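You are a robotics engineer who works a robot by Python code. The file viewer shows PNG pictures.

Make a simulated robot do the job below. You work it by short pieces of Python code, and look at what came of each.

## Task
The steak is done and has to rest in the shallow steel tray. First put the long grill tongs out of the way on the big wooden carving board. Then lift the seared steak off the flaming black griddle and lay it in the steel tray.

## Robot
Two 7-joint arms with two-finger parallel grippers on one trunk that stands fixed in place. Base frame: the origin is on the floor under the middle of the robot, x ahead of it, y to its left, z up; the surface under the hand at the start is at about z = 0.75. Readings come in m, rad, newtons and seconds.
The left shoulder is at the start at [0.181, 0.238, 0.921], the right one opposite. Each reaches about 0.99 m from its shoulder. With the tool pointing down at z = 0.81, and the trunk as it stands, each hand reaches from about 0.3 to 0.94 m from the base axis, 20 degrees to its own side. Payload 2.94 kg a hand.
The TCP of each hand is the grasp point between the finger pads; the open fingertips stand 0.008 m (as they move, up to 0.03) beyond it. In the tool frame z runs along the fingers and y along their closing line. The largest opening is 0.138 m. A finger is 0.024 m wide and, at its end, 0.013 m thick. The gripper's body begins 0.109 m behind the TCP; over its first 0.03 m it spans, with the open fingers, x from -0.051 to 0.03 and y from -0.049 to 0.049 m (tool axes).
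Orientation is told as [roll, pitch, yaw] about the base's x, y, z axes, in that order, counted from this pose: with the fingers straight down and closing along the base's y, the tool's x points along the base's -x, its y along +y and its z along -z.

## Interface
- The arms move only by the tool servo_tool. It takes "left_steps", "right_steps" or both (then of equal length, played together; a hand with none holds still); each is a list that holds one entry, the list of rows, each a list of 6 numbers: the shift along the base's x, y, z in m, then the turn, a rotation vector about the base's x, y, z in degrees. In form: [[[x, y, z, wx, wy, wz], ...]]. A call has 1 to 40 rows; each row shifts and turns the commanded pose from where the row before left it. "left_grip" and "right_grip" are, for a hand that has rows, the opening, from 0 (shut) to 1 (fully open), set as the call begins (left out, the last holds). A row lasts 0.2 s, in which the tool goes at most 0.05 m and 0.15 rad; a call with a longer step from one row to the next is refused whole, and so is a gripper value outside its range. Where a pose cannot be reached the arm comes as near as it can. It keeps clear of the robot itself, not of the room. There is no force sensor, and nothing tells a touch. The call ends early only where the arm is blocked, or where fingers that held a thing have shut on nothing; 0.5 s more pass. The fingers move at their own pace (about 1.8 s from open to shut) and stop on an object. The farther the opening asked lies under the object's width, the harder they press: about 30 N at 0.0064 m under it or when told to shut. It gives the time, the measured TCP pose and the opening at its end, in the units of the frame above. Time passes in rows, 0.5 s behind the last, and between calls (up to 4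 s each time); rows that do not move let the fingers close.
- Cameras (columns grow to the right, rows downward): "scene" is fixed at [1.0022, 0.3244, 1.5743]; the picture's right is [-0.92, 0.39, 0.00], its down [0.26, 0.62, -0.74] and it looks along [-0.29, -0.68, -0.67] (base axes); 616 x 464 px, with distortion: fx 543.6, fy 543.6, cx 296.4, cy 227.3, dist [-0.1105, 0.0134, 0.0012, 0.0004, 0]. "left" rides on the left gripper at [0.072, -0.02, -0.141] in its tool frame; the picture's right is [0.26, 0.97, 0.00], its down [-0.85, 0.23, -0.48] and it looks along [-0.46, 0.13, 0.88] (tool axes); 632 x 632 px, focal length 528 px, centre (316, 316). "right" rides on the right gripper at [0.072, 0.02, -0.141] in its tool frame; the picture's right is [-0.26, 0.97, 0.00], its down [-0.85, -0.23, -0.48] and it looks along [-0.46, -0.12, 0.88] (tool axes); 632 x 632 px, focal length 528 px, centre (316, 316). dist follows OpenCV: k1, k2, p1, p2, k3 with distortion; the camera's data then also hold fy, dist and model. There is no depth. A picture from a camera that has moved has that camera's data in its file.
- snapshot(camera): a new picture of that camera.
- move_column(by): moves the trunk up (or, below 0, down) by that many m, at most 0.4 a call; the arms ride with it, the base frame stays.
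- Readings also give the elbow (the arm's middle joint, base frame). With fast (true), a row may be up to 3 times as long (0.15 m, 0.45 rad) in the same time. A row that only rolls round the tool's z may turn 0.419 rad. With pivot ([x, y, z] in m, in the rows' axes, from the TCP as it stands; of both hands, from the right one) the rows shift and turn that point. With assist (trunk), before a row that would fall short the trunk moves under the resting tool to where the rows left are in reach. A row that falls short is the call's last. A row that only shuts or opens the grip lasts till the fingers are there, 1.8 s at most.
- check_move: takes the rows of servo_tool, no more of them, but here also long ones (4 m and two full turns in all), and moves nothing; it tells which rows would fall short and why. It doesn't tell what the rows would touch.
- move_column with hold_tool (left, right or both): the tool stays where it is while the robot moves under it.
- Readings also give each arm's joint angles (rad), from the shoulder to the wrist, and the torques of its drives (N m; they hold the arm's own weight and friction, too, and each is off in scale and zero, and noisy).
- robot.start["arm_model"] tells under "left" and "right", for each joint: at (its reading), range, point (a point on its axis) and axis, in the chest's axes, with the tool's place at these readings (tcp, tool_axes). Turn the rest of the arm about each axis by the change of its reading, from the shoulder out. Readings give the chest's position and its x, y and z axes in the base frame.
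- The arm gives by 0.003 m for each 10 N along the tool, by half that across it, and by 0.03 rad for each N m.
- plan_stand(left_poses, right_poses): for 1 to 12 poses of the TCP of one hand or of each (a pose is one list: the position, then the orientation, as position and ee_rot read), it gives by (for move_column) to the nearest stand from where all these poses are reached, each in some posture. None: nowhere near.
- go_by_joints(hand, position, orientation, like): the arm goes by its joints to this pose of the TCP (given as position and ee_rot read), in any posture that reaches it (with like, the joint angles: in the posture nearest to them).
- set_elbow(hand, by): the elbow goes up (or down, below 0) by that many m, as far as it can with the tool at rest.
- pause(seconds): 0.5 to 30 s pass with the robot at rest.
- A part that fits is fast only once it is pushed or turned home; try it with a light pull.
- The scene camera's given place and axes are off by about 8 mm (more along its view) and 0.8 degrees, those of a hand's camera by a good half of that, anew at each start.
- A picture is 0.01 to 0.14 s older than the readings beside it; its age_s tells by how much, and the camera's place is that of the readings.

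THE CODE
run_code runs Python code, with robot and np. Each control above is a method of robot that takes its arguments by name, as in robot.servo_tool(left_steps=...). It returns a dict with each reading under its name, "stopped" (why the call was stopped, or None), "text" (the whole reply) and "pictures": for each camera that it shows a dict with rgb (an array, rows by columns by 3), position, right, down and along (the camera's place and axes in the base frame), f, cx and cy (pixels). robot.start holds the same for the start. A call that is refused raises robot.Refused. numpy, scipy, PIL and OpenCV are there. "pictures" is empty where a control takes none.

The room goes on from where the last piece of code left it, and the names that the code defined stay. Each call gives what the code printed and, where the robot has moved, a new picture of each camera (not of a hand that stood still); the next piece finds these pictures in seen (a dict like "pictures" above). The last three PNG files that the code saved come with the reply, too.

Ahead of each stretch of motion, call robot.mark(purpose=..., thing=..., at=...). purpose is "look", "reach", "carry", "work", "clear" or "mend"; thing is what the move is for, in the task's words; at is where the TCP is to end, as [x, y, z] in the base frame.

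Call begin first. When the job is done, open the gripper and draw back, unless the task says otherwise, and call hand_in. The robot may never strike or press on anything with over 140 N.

Request:
begin()

```text
The code runs in /workdir/runs/start0.
time_s: 0.0
left_position: [0.5094, -0.0309, 1.0126]
left_ee_rot: [-0.001, -0.001, 0.001]
left_finger_gap: 0.1381
left_joint angles: [2.365, 0.728, -0.834, 1.772, 2.218, -2.011, 1.845]
left_joint torques: [20.61, 6.83, 8.32, -3.34, -1.13, 0.13, -0.07]
left_elbow: [0.5052, 0.2877, 1.1067]
right_position: [0.4258, -0.5253, 1.041]
right_ee_rot: [0.0, -0.002, -0.001]
right_finger_gap: 0.1381
right_joint angles: [1.087, 2.47, -0.26, 1.738, 2.442, -1.936, 0.218]
right_joint torques: [3.98, 13.81, 8.0, -7.73, -0.96, 0.0, 0.02]
right_elbow: [0.0966, -0.5089, 1.1525]
trunk travel left (down, up): [-0.071, 0.663]
chest position: [0.1352, -0.0006, 0.9007]
chest axes: [[0.927, 0.0001, -0.375], [0.0, 1.0, 0.0003], [0.375, -0.0003, 0.927]]
at 0 s; pictures: scene, right, left
```

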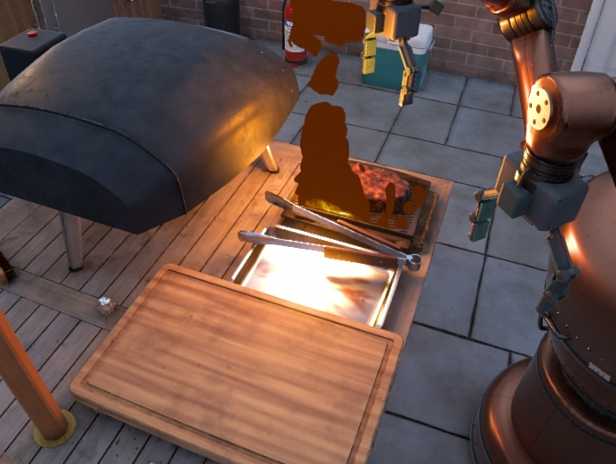

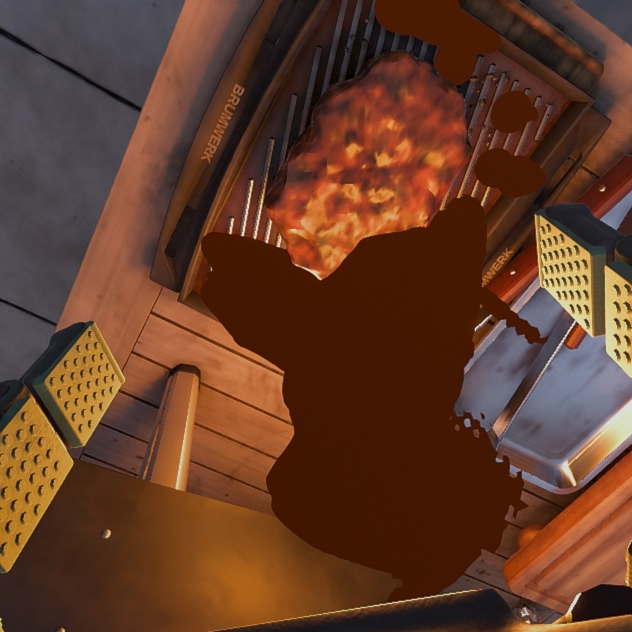

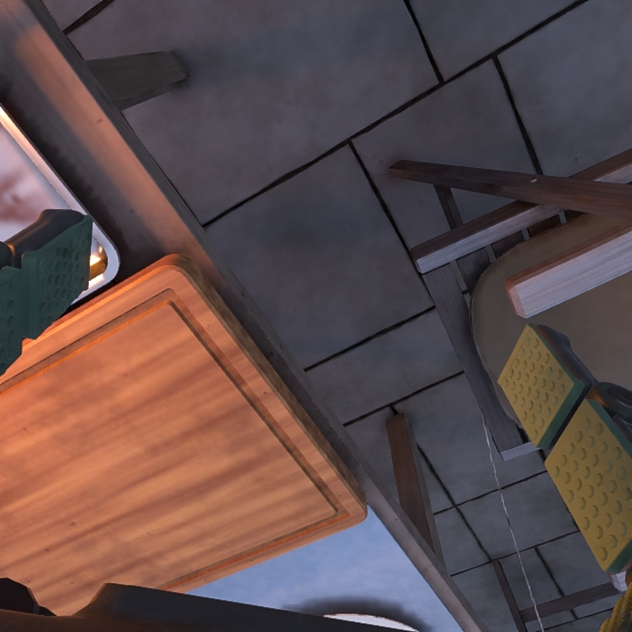

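```python
from PIL import Image
import cv2
S=robot.start
print(S.keys())
for k,p in S['pictures'].items():
    print(k,{a:b for a,b in p.items() if a!='rgb'})
print(S['arm_model'])
def save(p,name,box=None,s=2):
    im=Image.fromarray(p['rgb'])
    if box: im=im.crop(box)
    im=im.resize((int(im.width*s),int(im.height*s)),Image.LANCZOS); im.save(name)
save(S['pictures']['scene'],'a.png',(200,130,480,350),4)
save(S['pictures']['scene'],'b.png',None,2)
save(S['pictures']['right'],'c.png',None,2)
```

```text
dict_keys(['stopped', 'text', 'time_s', 'left_position', 'left_ee_rot', 'left_finger_gap', 'left_joint angles', 'left_joint torques', 'left_elbow', 'right_position', 'right_ee_rot', 'right_finger_gap', 'right_joint angles', 'right_joint torques', 'right_elbow', 'trunk travel left (down, up)', 'chest position', 'chest axes', 'pictures', 'arm_model'])
scene {'position': array([1.0022, 0.3244, 1.5743]), 'right': array([-0.9209,  0.3898,  0.    ]), 'down': array([ 0.2627,  0.6206, -0.7388]), 'along': array([-0.288 , -0.6804, -0.6739]), 'f': 543.6, 'cx': 296.4, 'cy': 227.3, 'fy': 543.6, 'dist': array([-0.1105,  0.0134,  0.0012,  0.0004,  0.    ]), 'model': 'radial', 'age_s': 0.017}
right {'position': array([ 0.3528, -0.504 ,  1.1845]), 'right': array([2.625e-01, 9.649e-01, 5.000e-04]), 'down': array([ 0.8494, -0.2313,  0.4743]), 'along': array([ 0.4579, -0.1241, -0.8803]), 'f': 528.1, 'cx': 316.0, 'cy': 316.0, 'age_s': 0.028}
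left {'position': array([ 0.4379, -0.0492,  1.1539]), 'right': array([-2.620e-01,  9.651e-01,  3.000e-04]), 'down': array([0.8489, 0.2303, 0.4757]), 'along': array([ 0.4591,  0.125 , -0.8796]), 'f': 528.1, 'cx': 316.0, 'cy': 316.0, 'age_s': 0.031}
{'left': {'at': [2.36544, 0.72833, -0.83392, 1.77186, 2.21849, -2.0101, 1.84446], 'range': [[-1.15192, 2.96706], [-0.40143, 2.56563], [-2.56563, 2.56563], [0.03491, 2.51327], [-2.86234, 2.86234], [-2.00713, 2.00713], [-3.00197, 3.00197]], 'point': [[0.0196, 0.1752, 0.0], [0.0349, 0.2381, 0.0358], [0.1064, 0.2611, 0.1192], [0.265, 0.288, 0.3286], [0.2404, 0.1927, 0.388], [0.2081, -0.0298, 0.4828], [0.2287, -0.0298, 0.4318]], 'axis': [[0.0, -0.9554, -0.2952], [-0.7139, -0.2067, 0.669], [-0.637, -0.2051, -0.7431], [0.7241, -0.4898, -0.4856], [0.3863, 0.8713, -0.3027], [-0.8925, 0.2703, -0.361], [-0.3749, 0.0002, 0.9271]], 'slides': [False, False, False, False, False, False, False], 'tcp': [0.3044, -0.0298, 0.2446], 'tool_axes': [[-0.9271, 0.0, -0.3749], [0.0, 1.0, -0.0002], [0.3749, -0.0002, -0.9271]]}, 'right': {'at': [1.08664, 2.46894, -0.25953, 1.73835, 2.44172, -1.93574, 0.21852], 'range': [[-1.15192, 2.96706], [-0.40143, 2.56563], [-2.56563, 2.56563], [0.03491, 2.51327], [-2.86234, 2.86234], [-2.00713, 2.00713], [-3.00197, 3.00197]], 'point': [[0.0195, -0.1747, 0.0001], [0.0389, -0.2451, 0.0113], [-0.0171, -0.3251, 0.0668], [-0.1276, -0.5089, 0.2207], [-0.0612, -0.5082, 0.3146], [0.1192, -0.5244, 0.4781], [0.1398, -0.5245, 0.4271]], 'axis': [[-0.0002, -0.9553, 0.2958], [-0.4652, -0.2617, -0.8456], [-0.4987, -0.7118, 0.4946], [-0.5875, 0.6972, 0.4109], [0.7115, 0.2031, 0.6727], [0.2011, -0.9761, 0.082], [0.375, -0.0006, -0.927]], 'slides': [False, False, False, False, False, False, False], 'tcp': [0.2156, -0.5246, 0.2398], 'tool_axes':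 [[-0.927, -0.0005, -0.375], [-0.0003, 1.0, -0.0008], [0.375, -0.0006, -0.927]]}}
at 0 s; pictures: a.png, b.png, c.png
```

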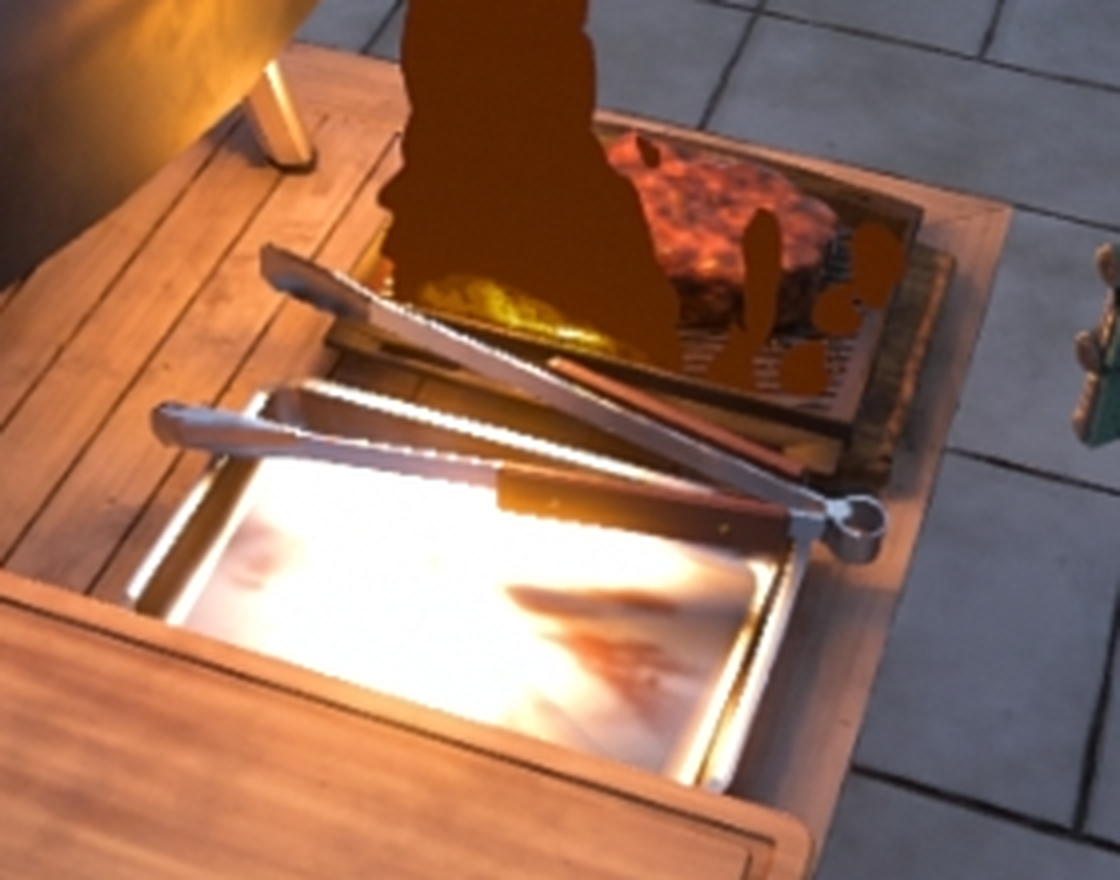

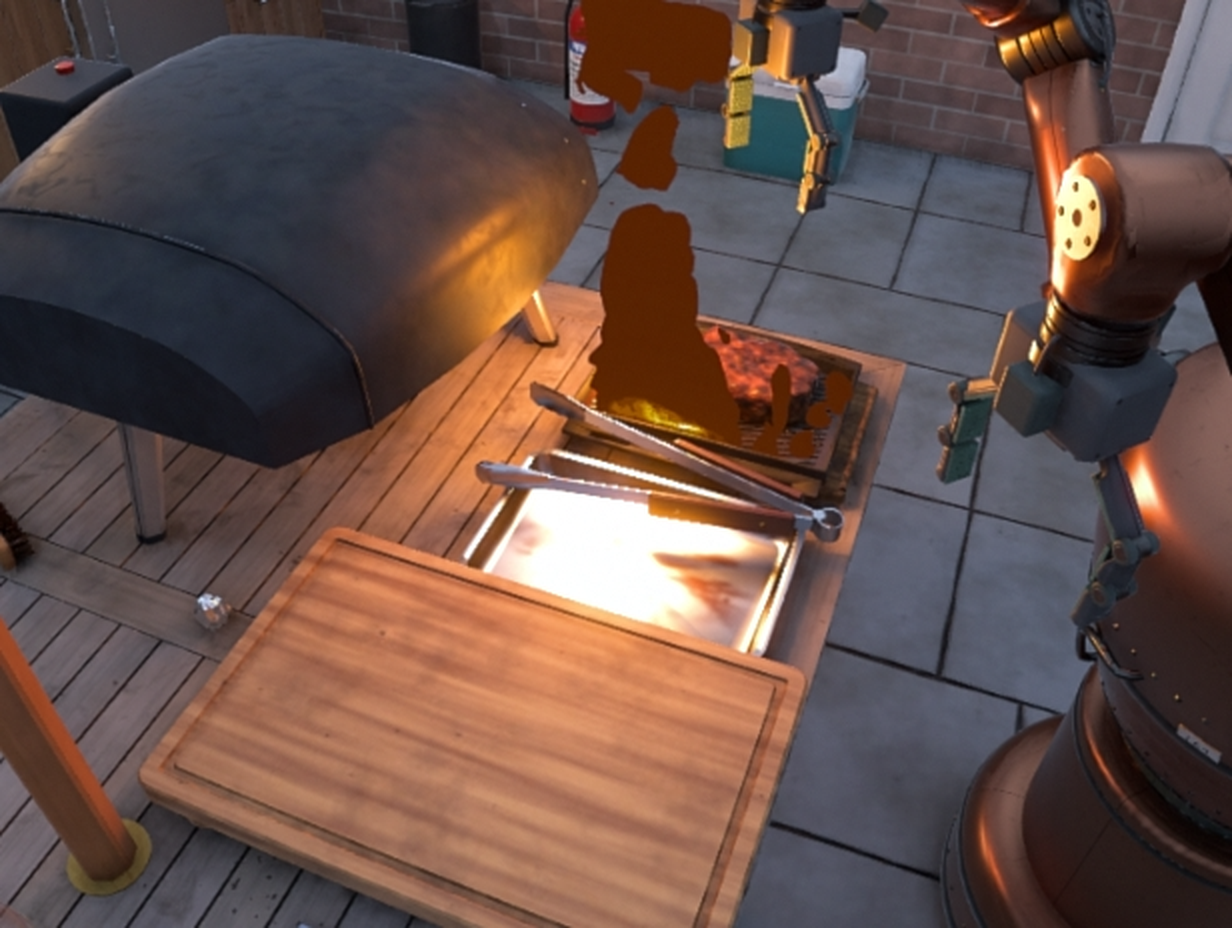

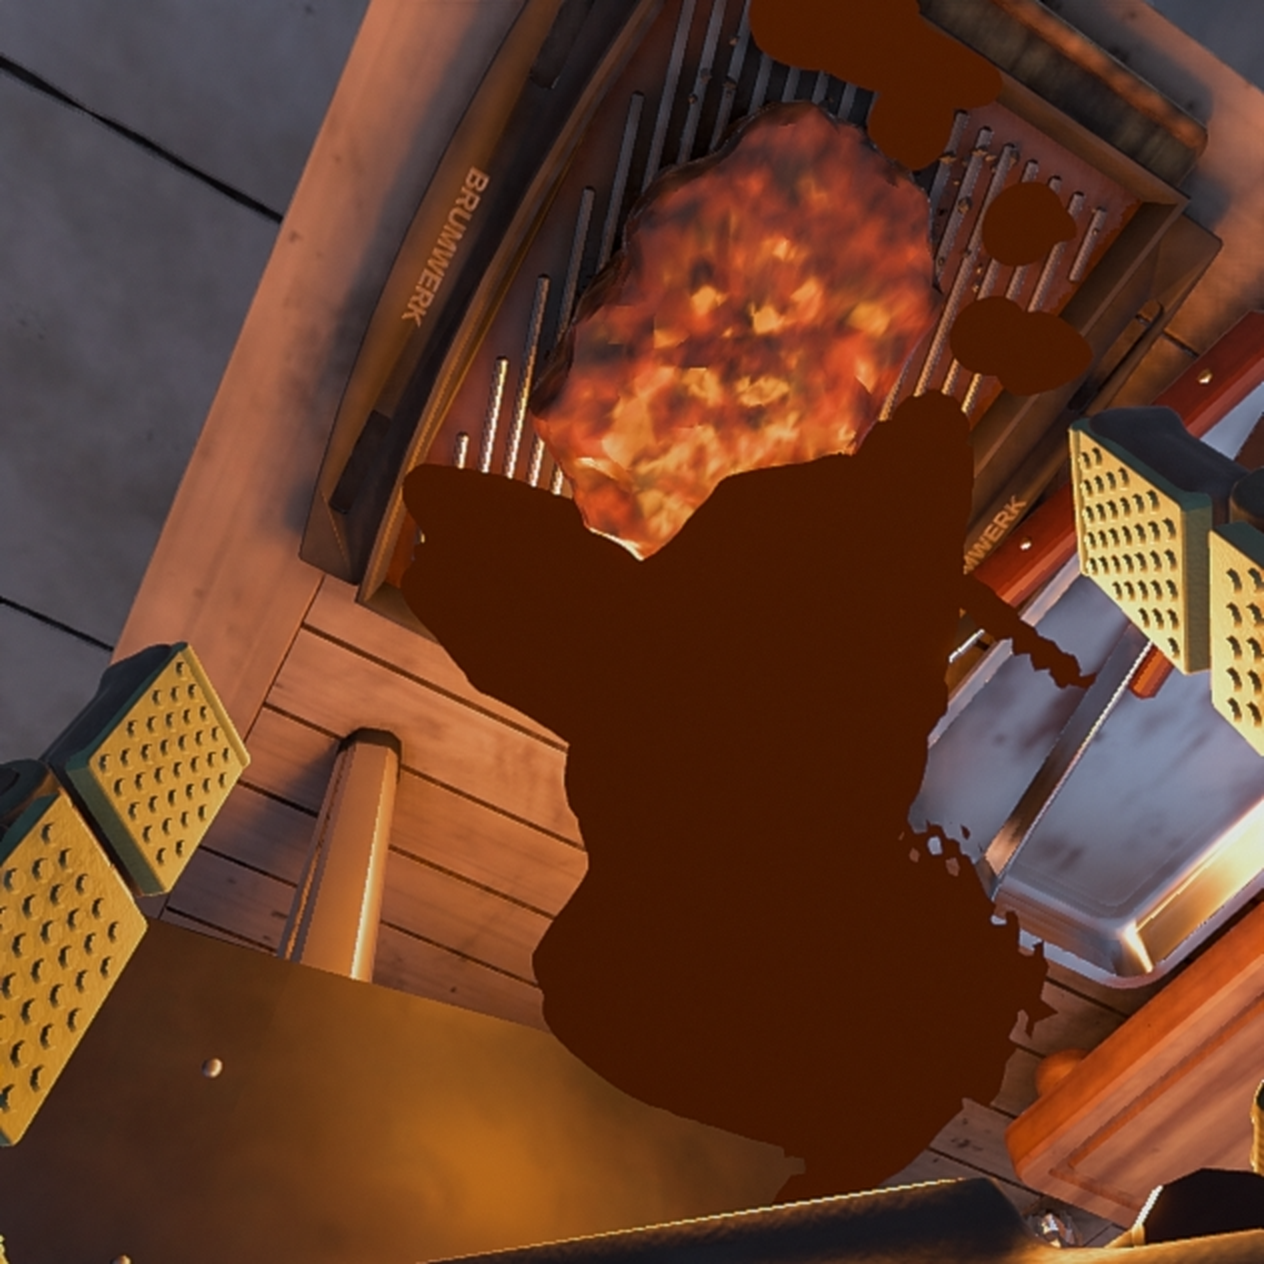

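```python
def ray(p,u,v):
    f=p['f']; fy=p.get('fy',f)
    if 'dist' in p and p['dist'] is not None:
        K=np.array([[f,0,p['cx']],[0,fy,p['cy']],[0,0,1.]])
        x,y=cv2.undistortPoints(np.array([[[u,v]]],float),K,np.array(p['dist'],float))[0,0]
    else:
        x,y=(u-p['cx'])/f,(v-p['cy'])/fy
    d=np.array(p['along'])+x*np.array(p['right'])+y*np.array(p['down'])
    return np.array(p['position'],float),d/np.linalg.norm(d)
def onz(p,u,v,z):
    o,d=ray(p,u,v); return o+d*(z-o[2])/d[2]
def proj(p,X):
    X=np.atleast_2d(np.array(X,float))-np.array(p['position'])
    z=X@np.array(p['along']); x=X@np.array(p['right'])/z; y=X@np.array(p['down'])/z
    if 'dist' in p and p['dist'] is not None:
        k1,k2,p1,p2,k3=p['dist']; r2=x*x+y*y; c=1+k1*r2+k2*r2*r2+k3*r2**3
        x,y=x*c+2*p1*x*y+p2*(r2+2*x*x), y*c+p1*(r2+2*y*y)+2*p2*x*y
    return np.stack([x*p['f']+p['cx'],y*p.get('fy',p['f'])+p['cy']],-1)
def tri(*obs):
    A=np.zeros((3,3));b=np.zeros(3);rs=[]
    for p,u,v in obs:
        o,d=ray(p,u,v);M=np.eye(3)-np.outer(d,d);A+=M;b+=M@o;rs.append((o,M))
    X=np.linalg.solve(A,b)
    return X.round(4),[round(float(np.linalg.norm(M@(X-o))),4) for o,M in rs]
np.set_printoptions(precision=4,suppress=True)
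shots={'scene':[],'right':[],'left':[]}
for i in range(8):
    for c in ['scene','right']:
        r=robot.snapshot(camera=c)
        shots[c].append(r['pictures'][c])
    print(r.get('time_s'),r['text'][:100])
Image.fromarray(np.vstack([np.hstack([p['rgb'] for p in shots['right'][i:i+3]]) for i in (0,3)])).save('a.png')
Image.fromarray(np.vstack([np.hstack([p['rgb'] for p in shots['scene'][i:i+3]]) for i in (0,3)])).save('b.png')
```

```text
None taken
None taken
None taken
None taken
None taken
None taken
None taken
None taken
at 0 s; pictures: a.png, b.png
```

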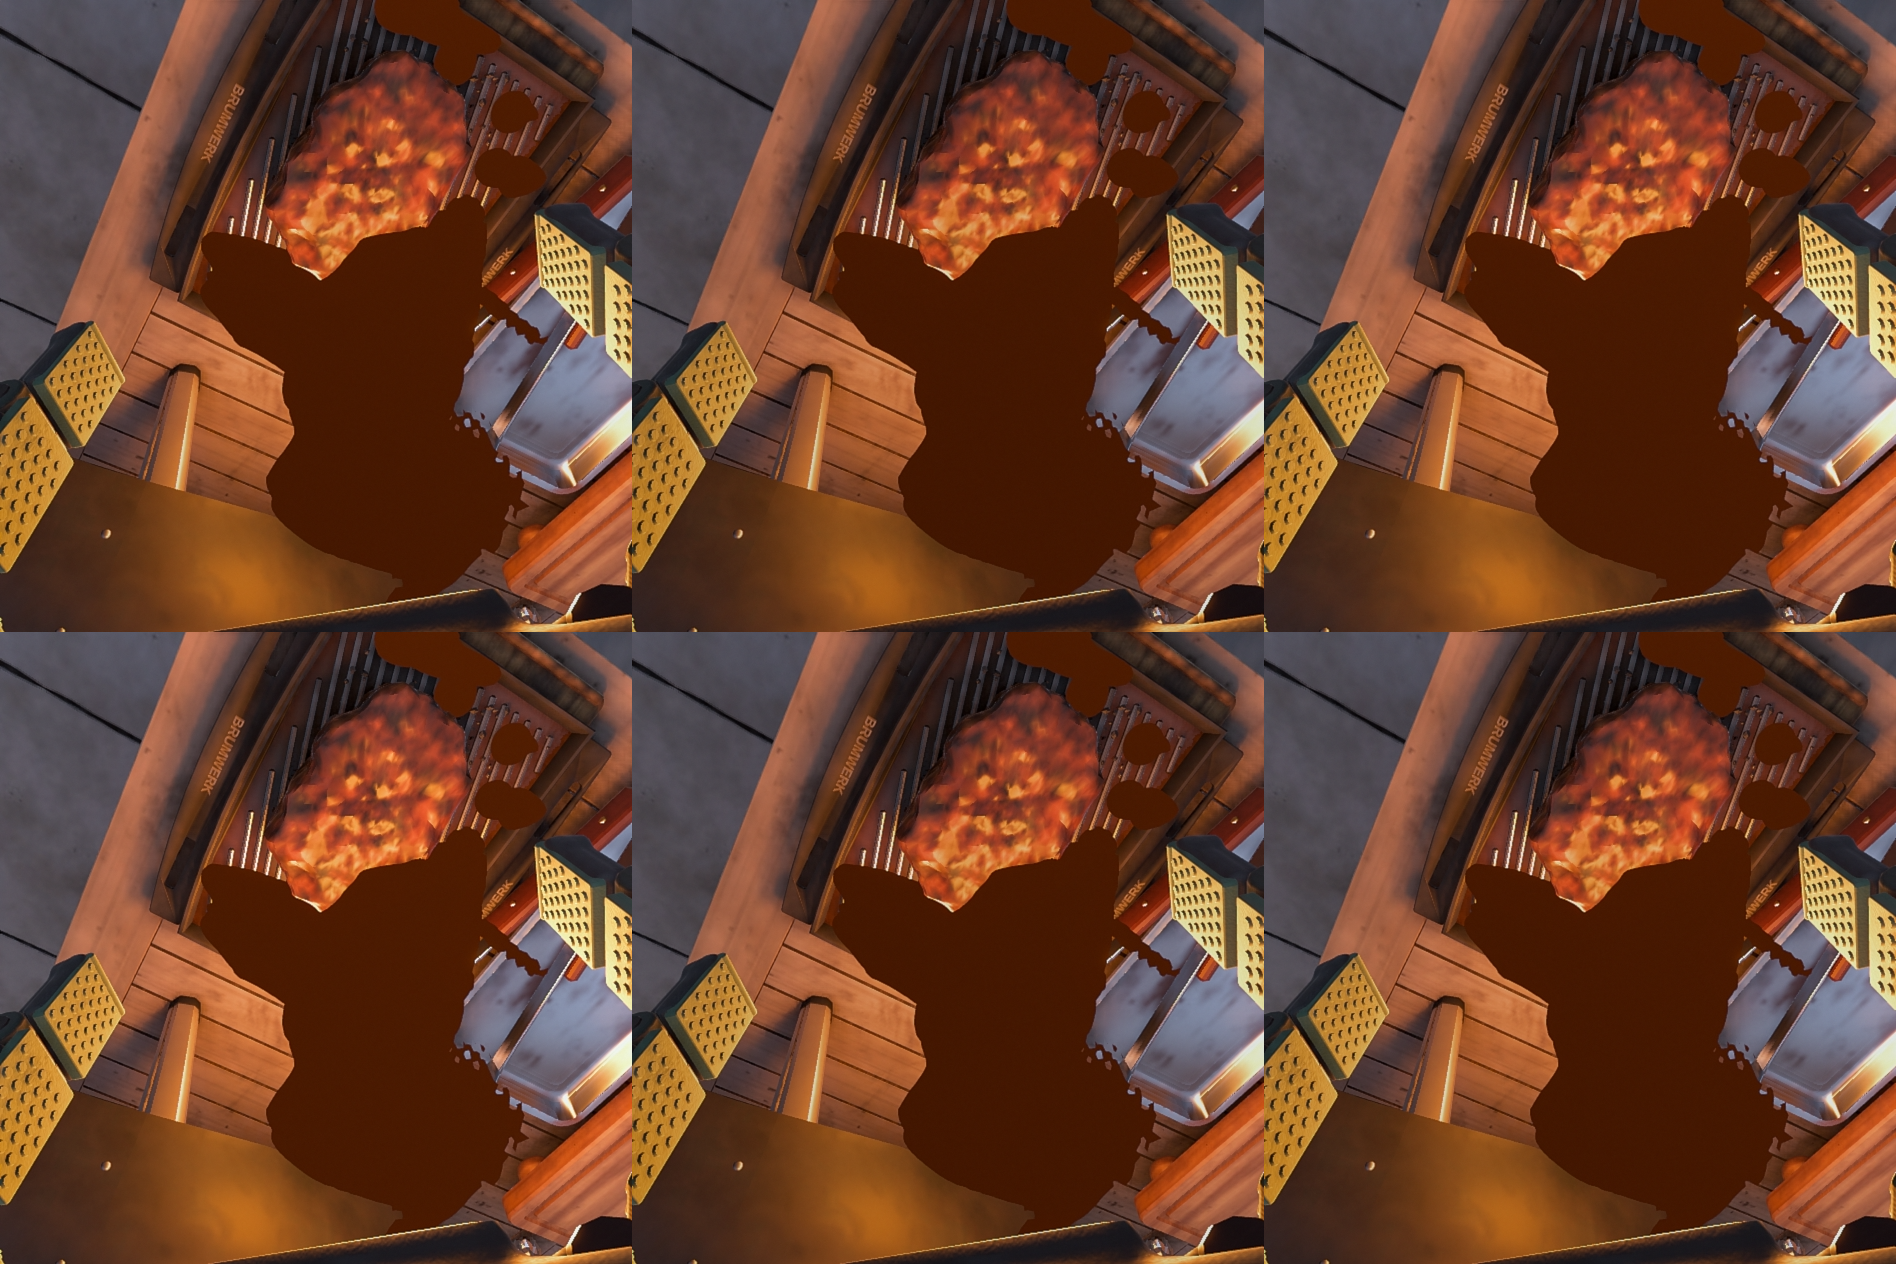

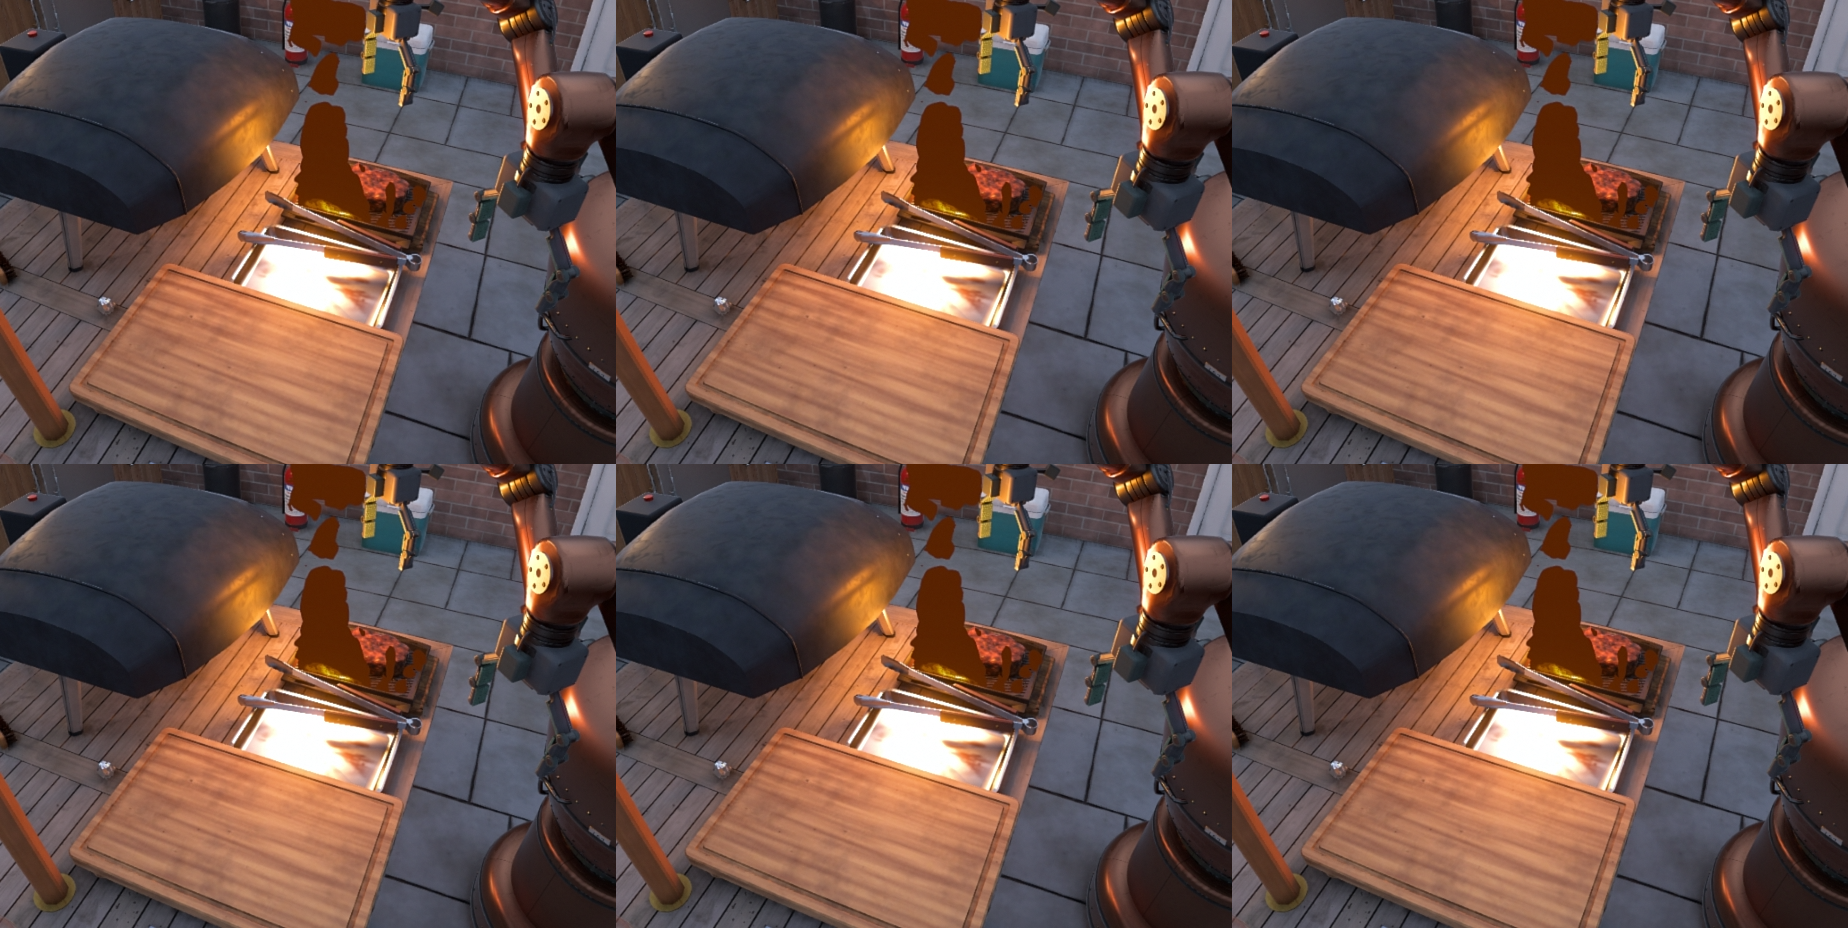

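```python
from PIL import ImageDraw
P0={k:dict(v) for k,v in S['pictures'].items()}
for c in ['scene','right']:
    P0[c]['rgb']=np.mean([p['rgb'] for p in shots[c]],0).astype(np.uint8)
def zoom(p,name,box,s=6,step=10,gamma=1,pts=None):
    a=p['rgb']
    if gamma!=1: a=(255*(a/255.)**gamma).astype(np.uint8)
    im=Image.fromarray(a).crop(box); im=im.resize((int(im.width*s),int(im.height*s)),Image.BICUBIC)
    d=ImageDraw.Draw(im)
    for u in range((box[0]//step+1)*step,box[2],step):
        x=(u-box[0]+.5)*s; d.line([(x,0),(x,8)],fill='cyan'); d.text((x+2,8),str(u),fill='cyan')
        for v in range((box[1]//step+1)*step,box[3],step):
            y=(v-box[1]+.5)*s; d.ellipse([x-1,y-1,x+1,y+1],fill='cyan')
    for v in range((box[1]//step+1)*step,box[3],step):
        y=(v-box[1]+.5)*s; d.line([(0,y),(8,y)],fill='cyan'); d.text((10,y-5),str(v),fill='cyan')
    if pts is not None:
        for u,v in proj(p,pts):
            x=(u-box[0]+.5)*s;y=(v-box[1]+.5)*s; d.ellipse([x-4,y-4,x+4,y+4],outline='lime',width=2)
    im.save(name)
zoom(P0['scene'],'a.png',(220,150,460,350),6)
zoom(P0['right'],'b.png',(400,100,632,632),3,20)
zoom(P0['left'],'c.png',(0,60,400,632),2.5,20)
sc,R_,L_=P0['scene'],P0['right'],P0['left']
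print(tri((sc,394,341),(L_,173,290)))
print(tri((sc,168,269),(R_,527,587)))
print(tri((sc,324.5,247),(R_,572,346)))
print(tri((sc,272,171),(R_,185,367)))
```

```text
(array([ 0.6304, -0.1127,  0.8046]), [0.0069, 0.0069])
(array([ 0.9483, -0.4239,  0.8113]), [0.0071, 0.0071])
(array([ 0.6404, -0.3637,  0.8088]), [0.0096, 0.0096])
(array([ 0.6167, -0.7214,  0.7404]), [0.0134, 0.0134])
at 0 s; pictures: a.png, b.png, c.png
```

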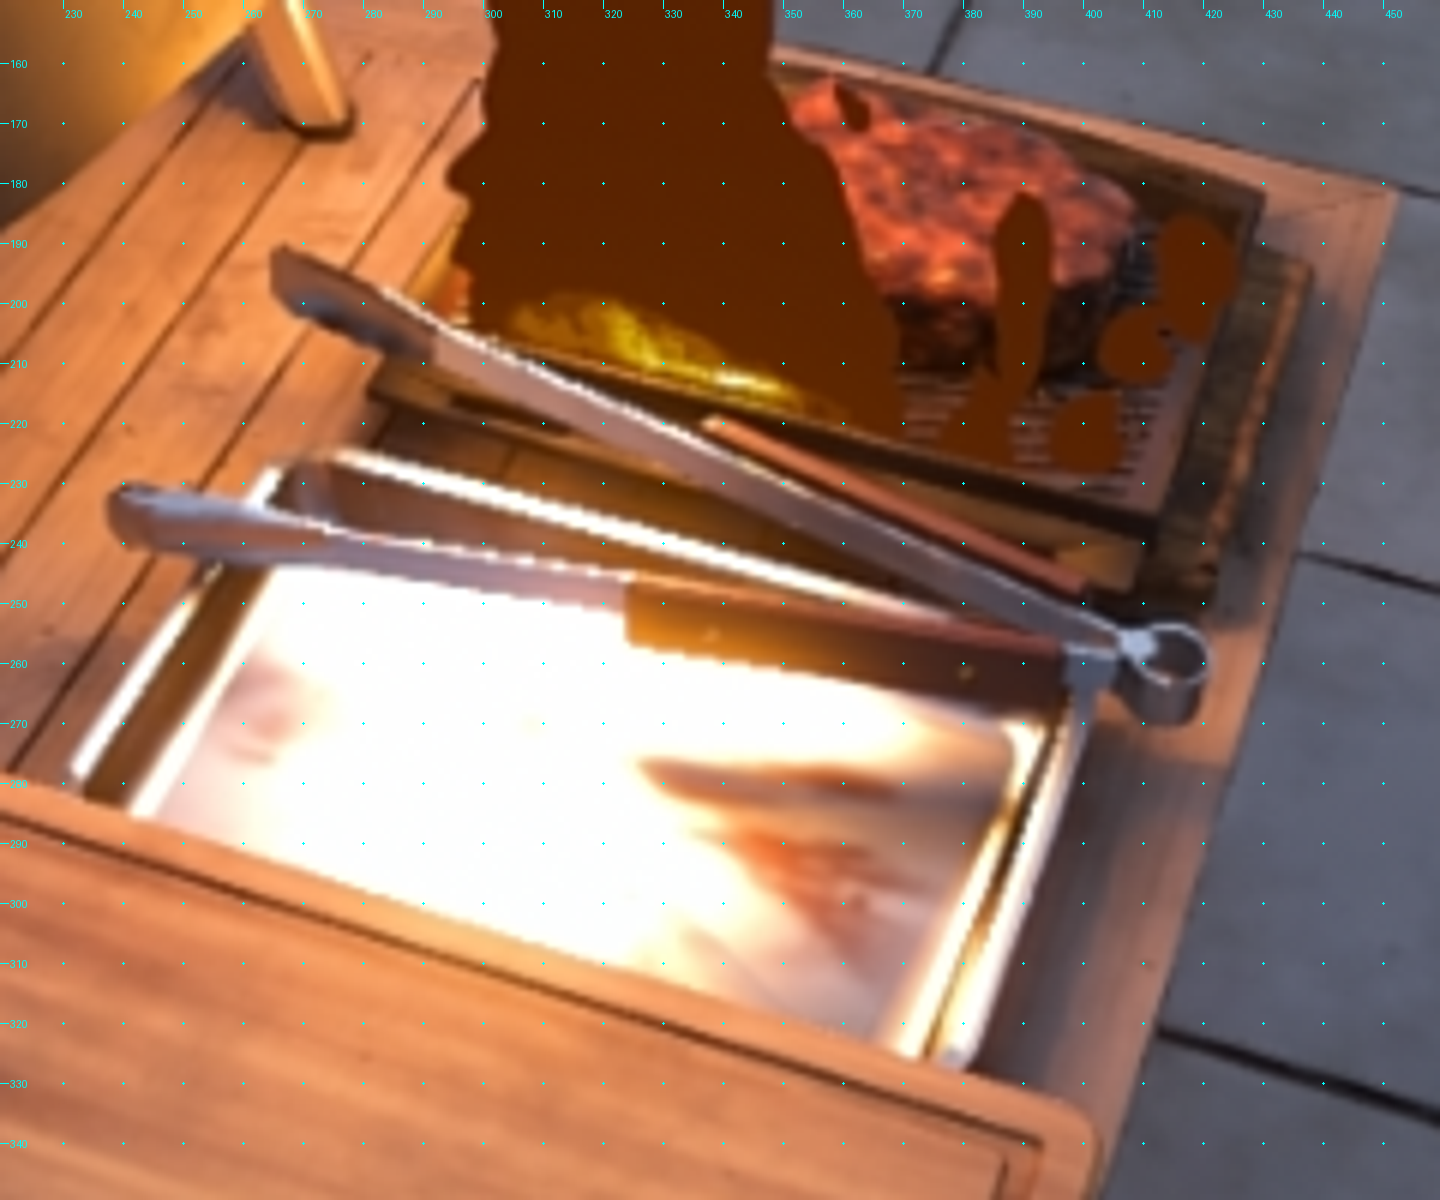

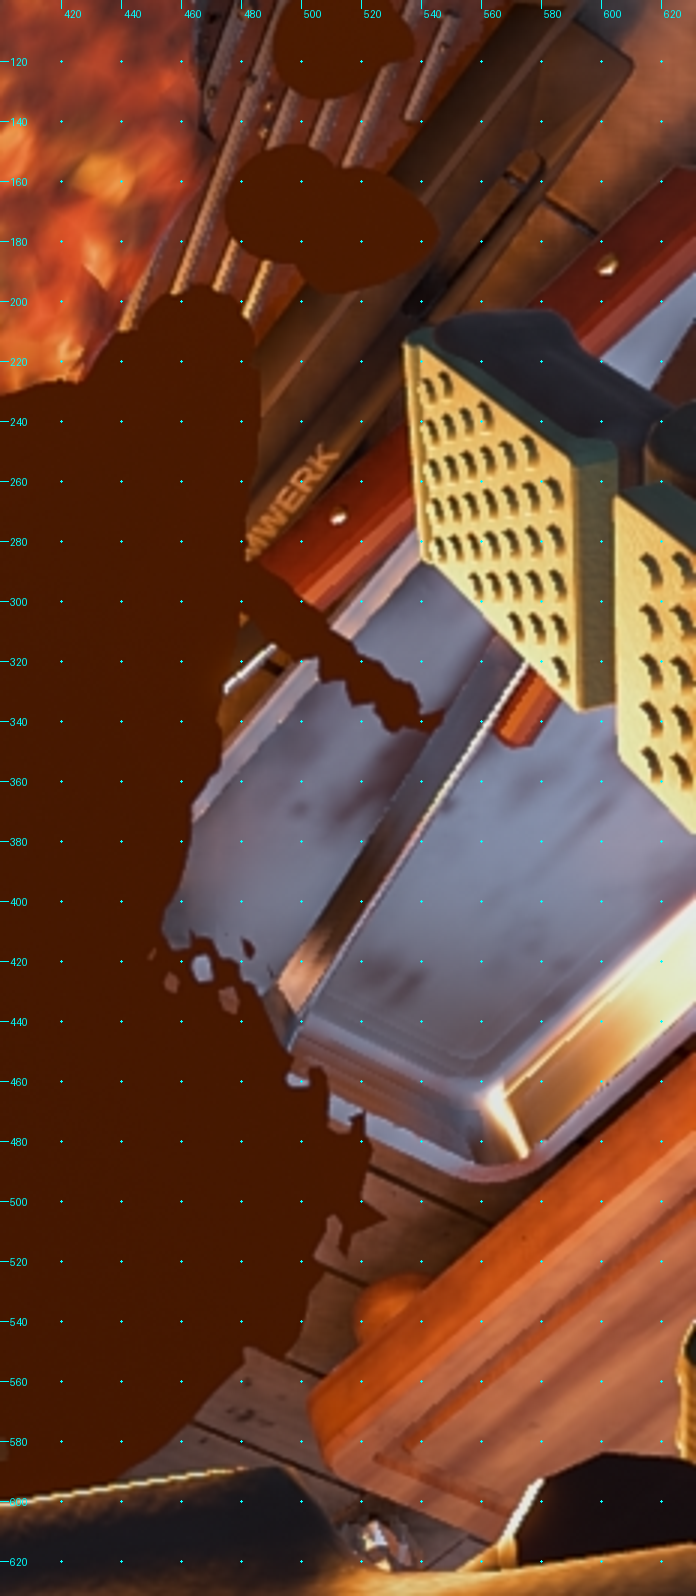

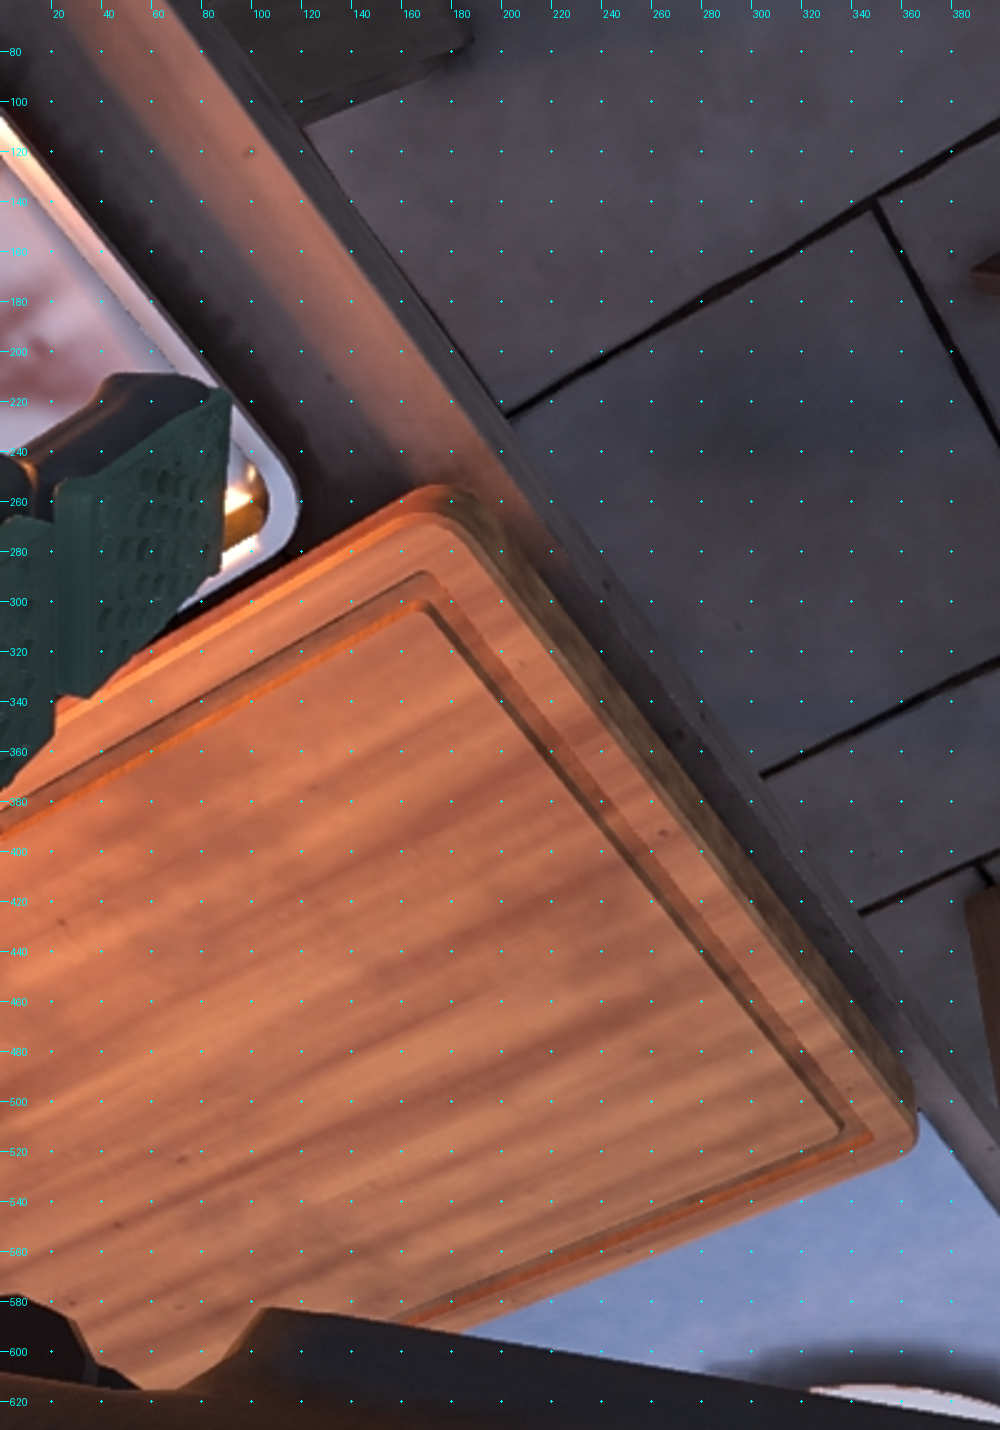

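```python
def top(p,z,name,xr=(0.3,1.15),yr=(-0.85,0.2),s=1200,pts=None,gamma=1,step=0.05):
    xs=np.arange(xr[1],xr[0],-1/s); ys=np.arange(yr[1],yr[0],-1/s)
    X,Y=np.meshgrid(xs,ys,indexing='ij')
    uv=proj(p,np.stack([X.ravel(),Y.ravel(),np.full(X.size,z)],1)).reshape(X.shape+(2,)).astype(np.float32)
    a=cv2.remap(p['rgb'],uv[...,0],uv[...,1],cv2.INTER_CUBIC)
    if gamma!=1: a=(255*(a/255.)**gamma).astype(np.uint8)
    im=Image.fromarray(a); d=ImageDraw.Draw(im)
    for x in np.arange(np.ceil(xr[0]/step)*step,xr[1],step):
        d.text((2,(xr[1]-x)*s-5),'%.2f'%x,fill='cyan')
        for y in np.arange(np.ceil(yr[0]/step)*step,yr[1],step):
            u,v=(yr[1]-y)*s,(xr[1]-x)*s; d.ellipse([u-1.5,v-1.5,u+1.5,v+1.5],fill='cyan')
    for y in np.arange(np.ceil(yr[0]/step)*step,yr[1],step): d.text(((yr[1]-y)*s-12,2),'%.2f'%y,fill='cyan')
    if pts is not None:
        for q in pts:
            u,v=(yr[1]-q[1])*s,(xr[1]-q[0])*s; d.ellipse([u-3,v-3,u+3,v+3],outline='lime',width=2)
    im.save(name)
top(sc,0.80,'a.png')
tips=[np.array(S[h+'_position'])+[dx,dy,-0.008] for h in('left','right') for dy in(-.069,.069) for dx in (-.012,.012)]
zoom(sc,'b.png',(440,150,616,350),6,pts=tips,gamma=.6)
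zoom(sc,'c.png',(340,0,460,130),8,pts=tips,gamma=.7)
print(proj(sc,tips))
```

```text
[[492.6009 243.7398]
 [479.9973 248.0706]
 [554.4496 308.2456]
 [541.1976 313.8573]
 [381.5599  76.8733]
 [371.8287  78.7829]
 [416.2511 106.7178]
 [405.9314 108.9924]]
at 0 s; pictures: a.png, b.png, c.png
```

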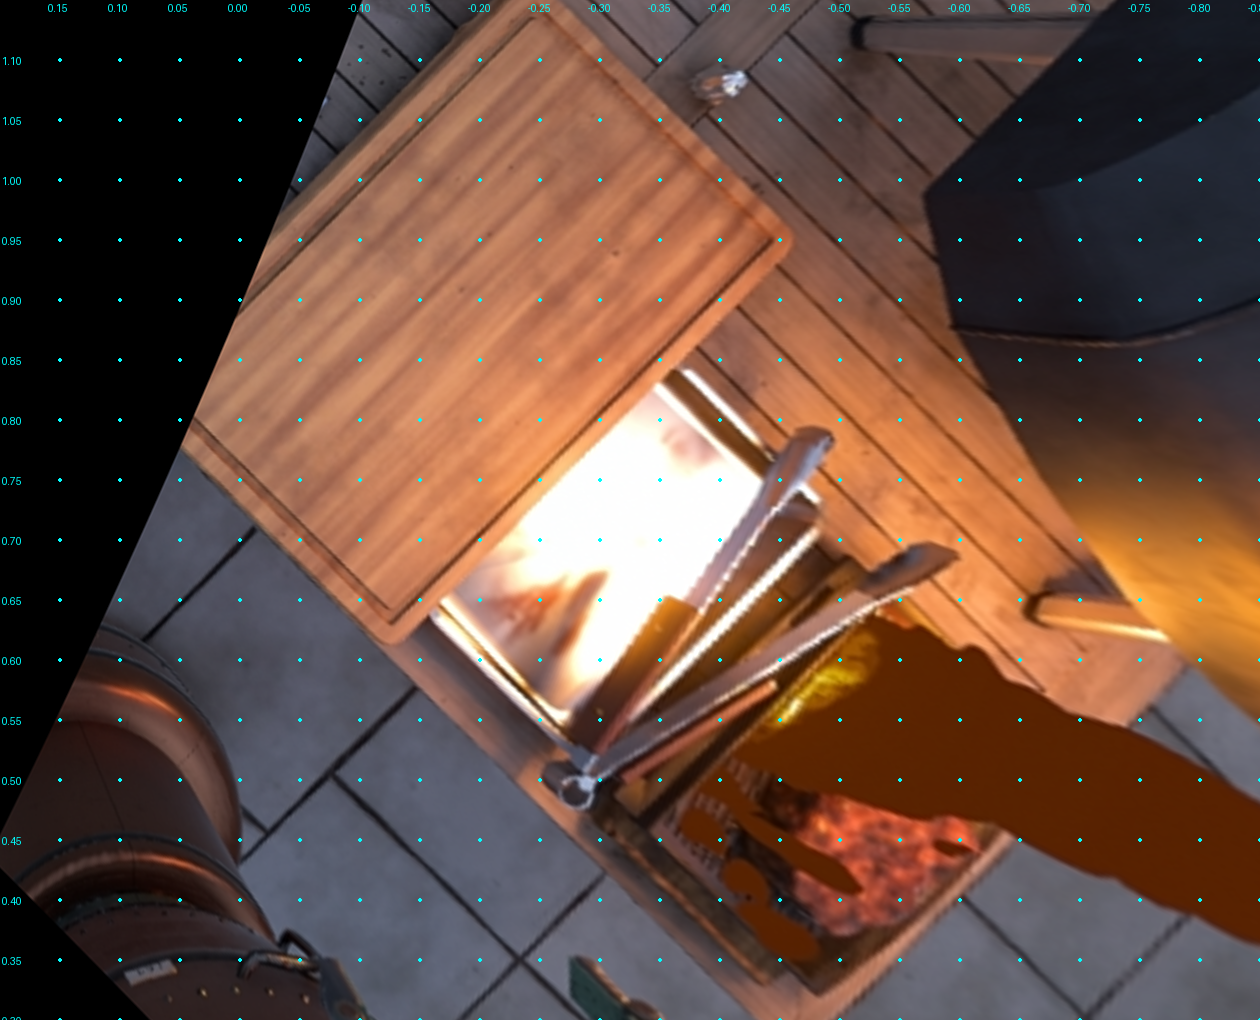

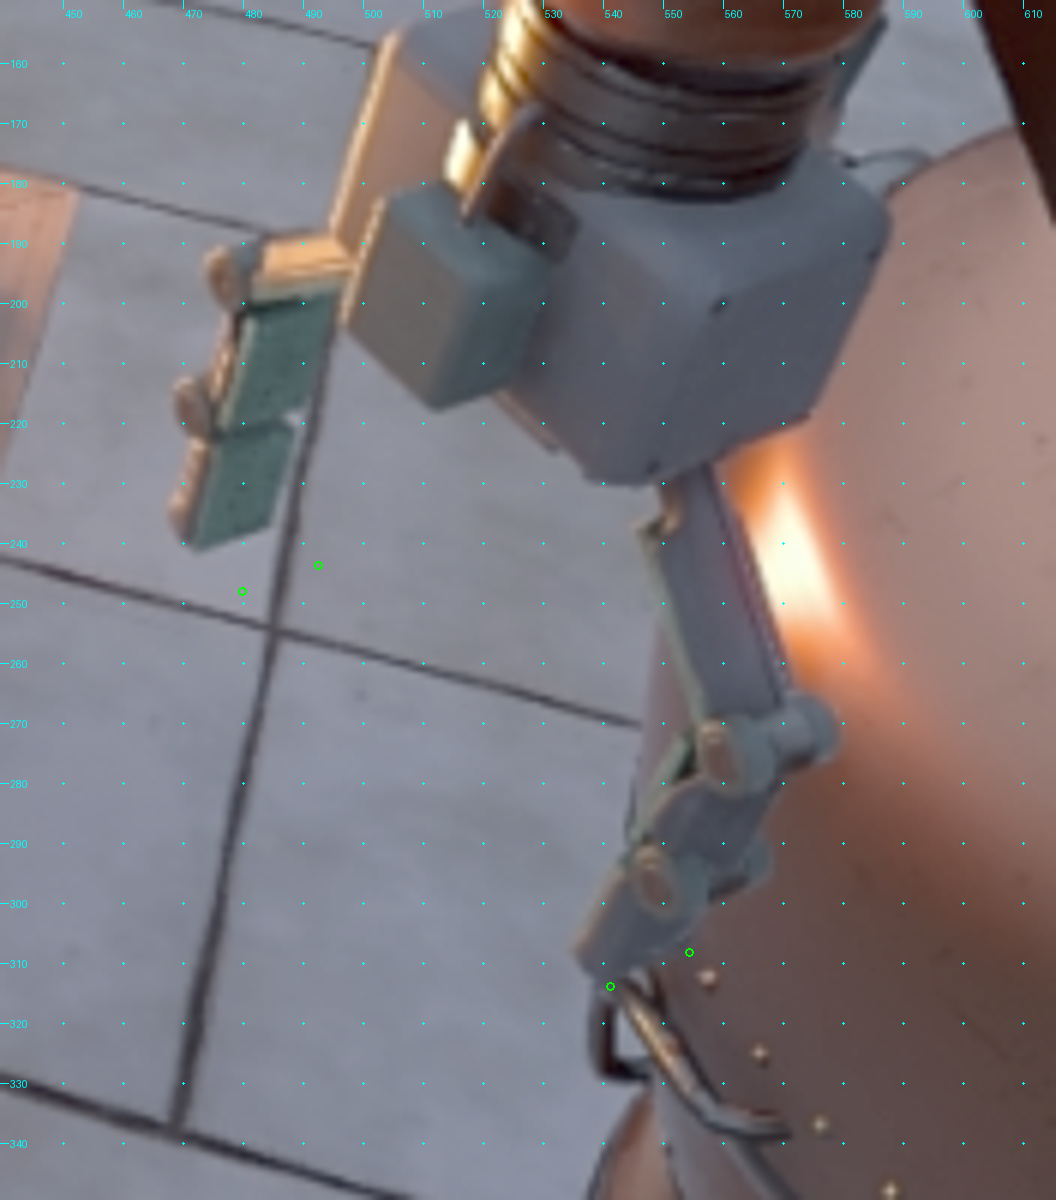

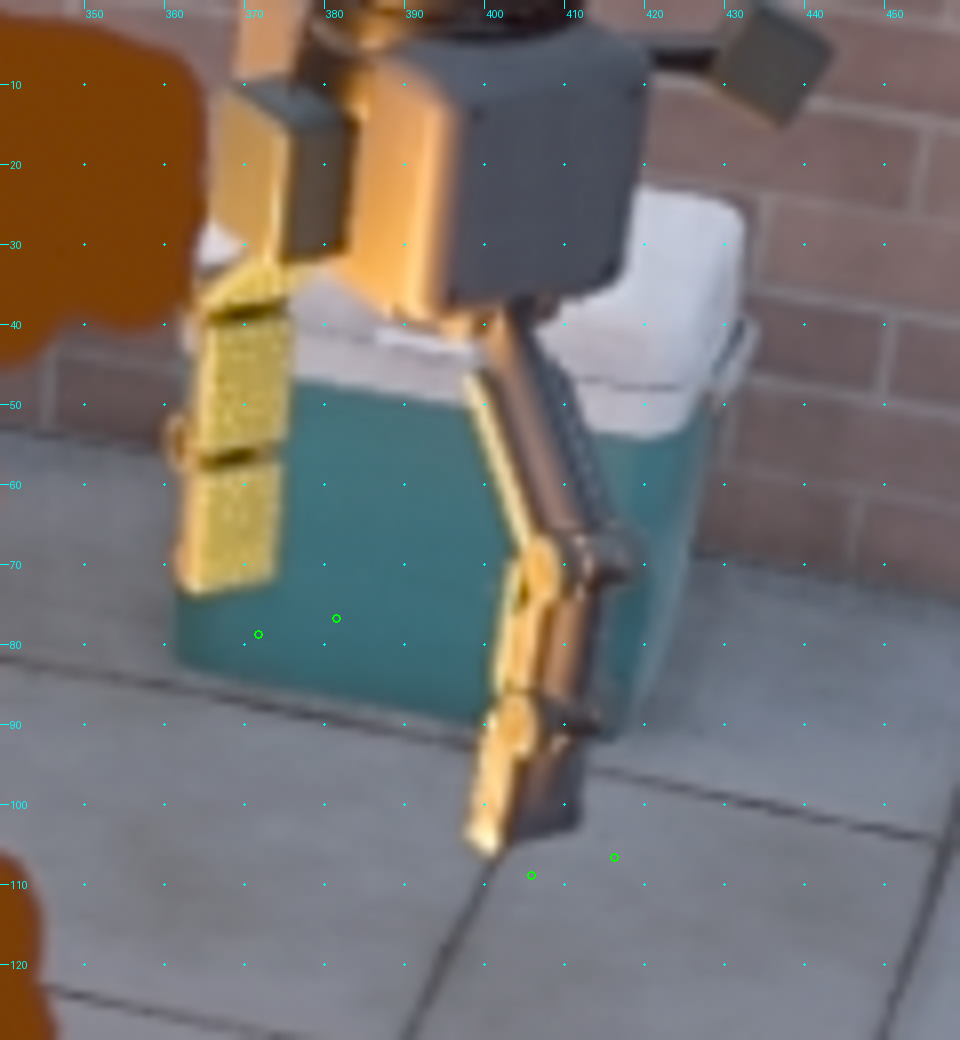

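```python
from scipy.spatial.transform import Rotation as Rot
from scipy.optimize import least_squares
def corr(p,x):
    M=np.stack([p['right'],p['down'],p['along']],1)
    U,_,Vt=np.linalg.svd(M);M=U@Vt
    q=dict(p); q['position']=np.array(p['position'])+M@x[:3]
    M2=M@Rot.from_rotvec(x[3:]).as_matrix()
    q['right'],q['down'],q['along']=M2.T
    return q
# known points: (cam,pic,uv,X)
known=[('scene',sc,(484.3,237),tips[0]),('scene',sc,(472,241),tips[1]),('scene',sc,(535,308),tips[3]),
('scene',sc,(373.7,72),tips[4]),('scene',sc,(364,73.7),tips[5]),('scene',sc,(397.8,104),tips[7])]
print(proj(L_,tips[:4]),proj(R_,tips[4:]))
tracks={'groove_o':[('scene',sc,(393.3,339.5)),('left',L_,(170,287.5))],
'groove_i':[('scene',sc,(386.5,342)),('left',L_,(168.5,304))],
'knot':[('scene',sc,(411,310)),('left',L_,(99,120.5))],
'groove_f':[('scene',sc,(168,268.5)),('right',R_,(524,586))],
'woodend':[('scene',sc,(324.5,246.5)),('right',R_,(572,347))]}
zoom(sc,'a.png',(60,240,420,464),4,20)
zoom(R_,'b.png',(100,0,632,420),3,20,gamma=.7)
```

```text
[[ 92.1279 204.3882]
 [ 86.8991 277.796 ]
 [529.726  314.7315]
 [498.2946 374.3936]] [[ 98.0486 318.5818]
 [129.2335 377.0977]
 [526.5989 210.3783]
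 [532.6856 282.0653]]
at 0 s; pictures: a.png, b.png
```

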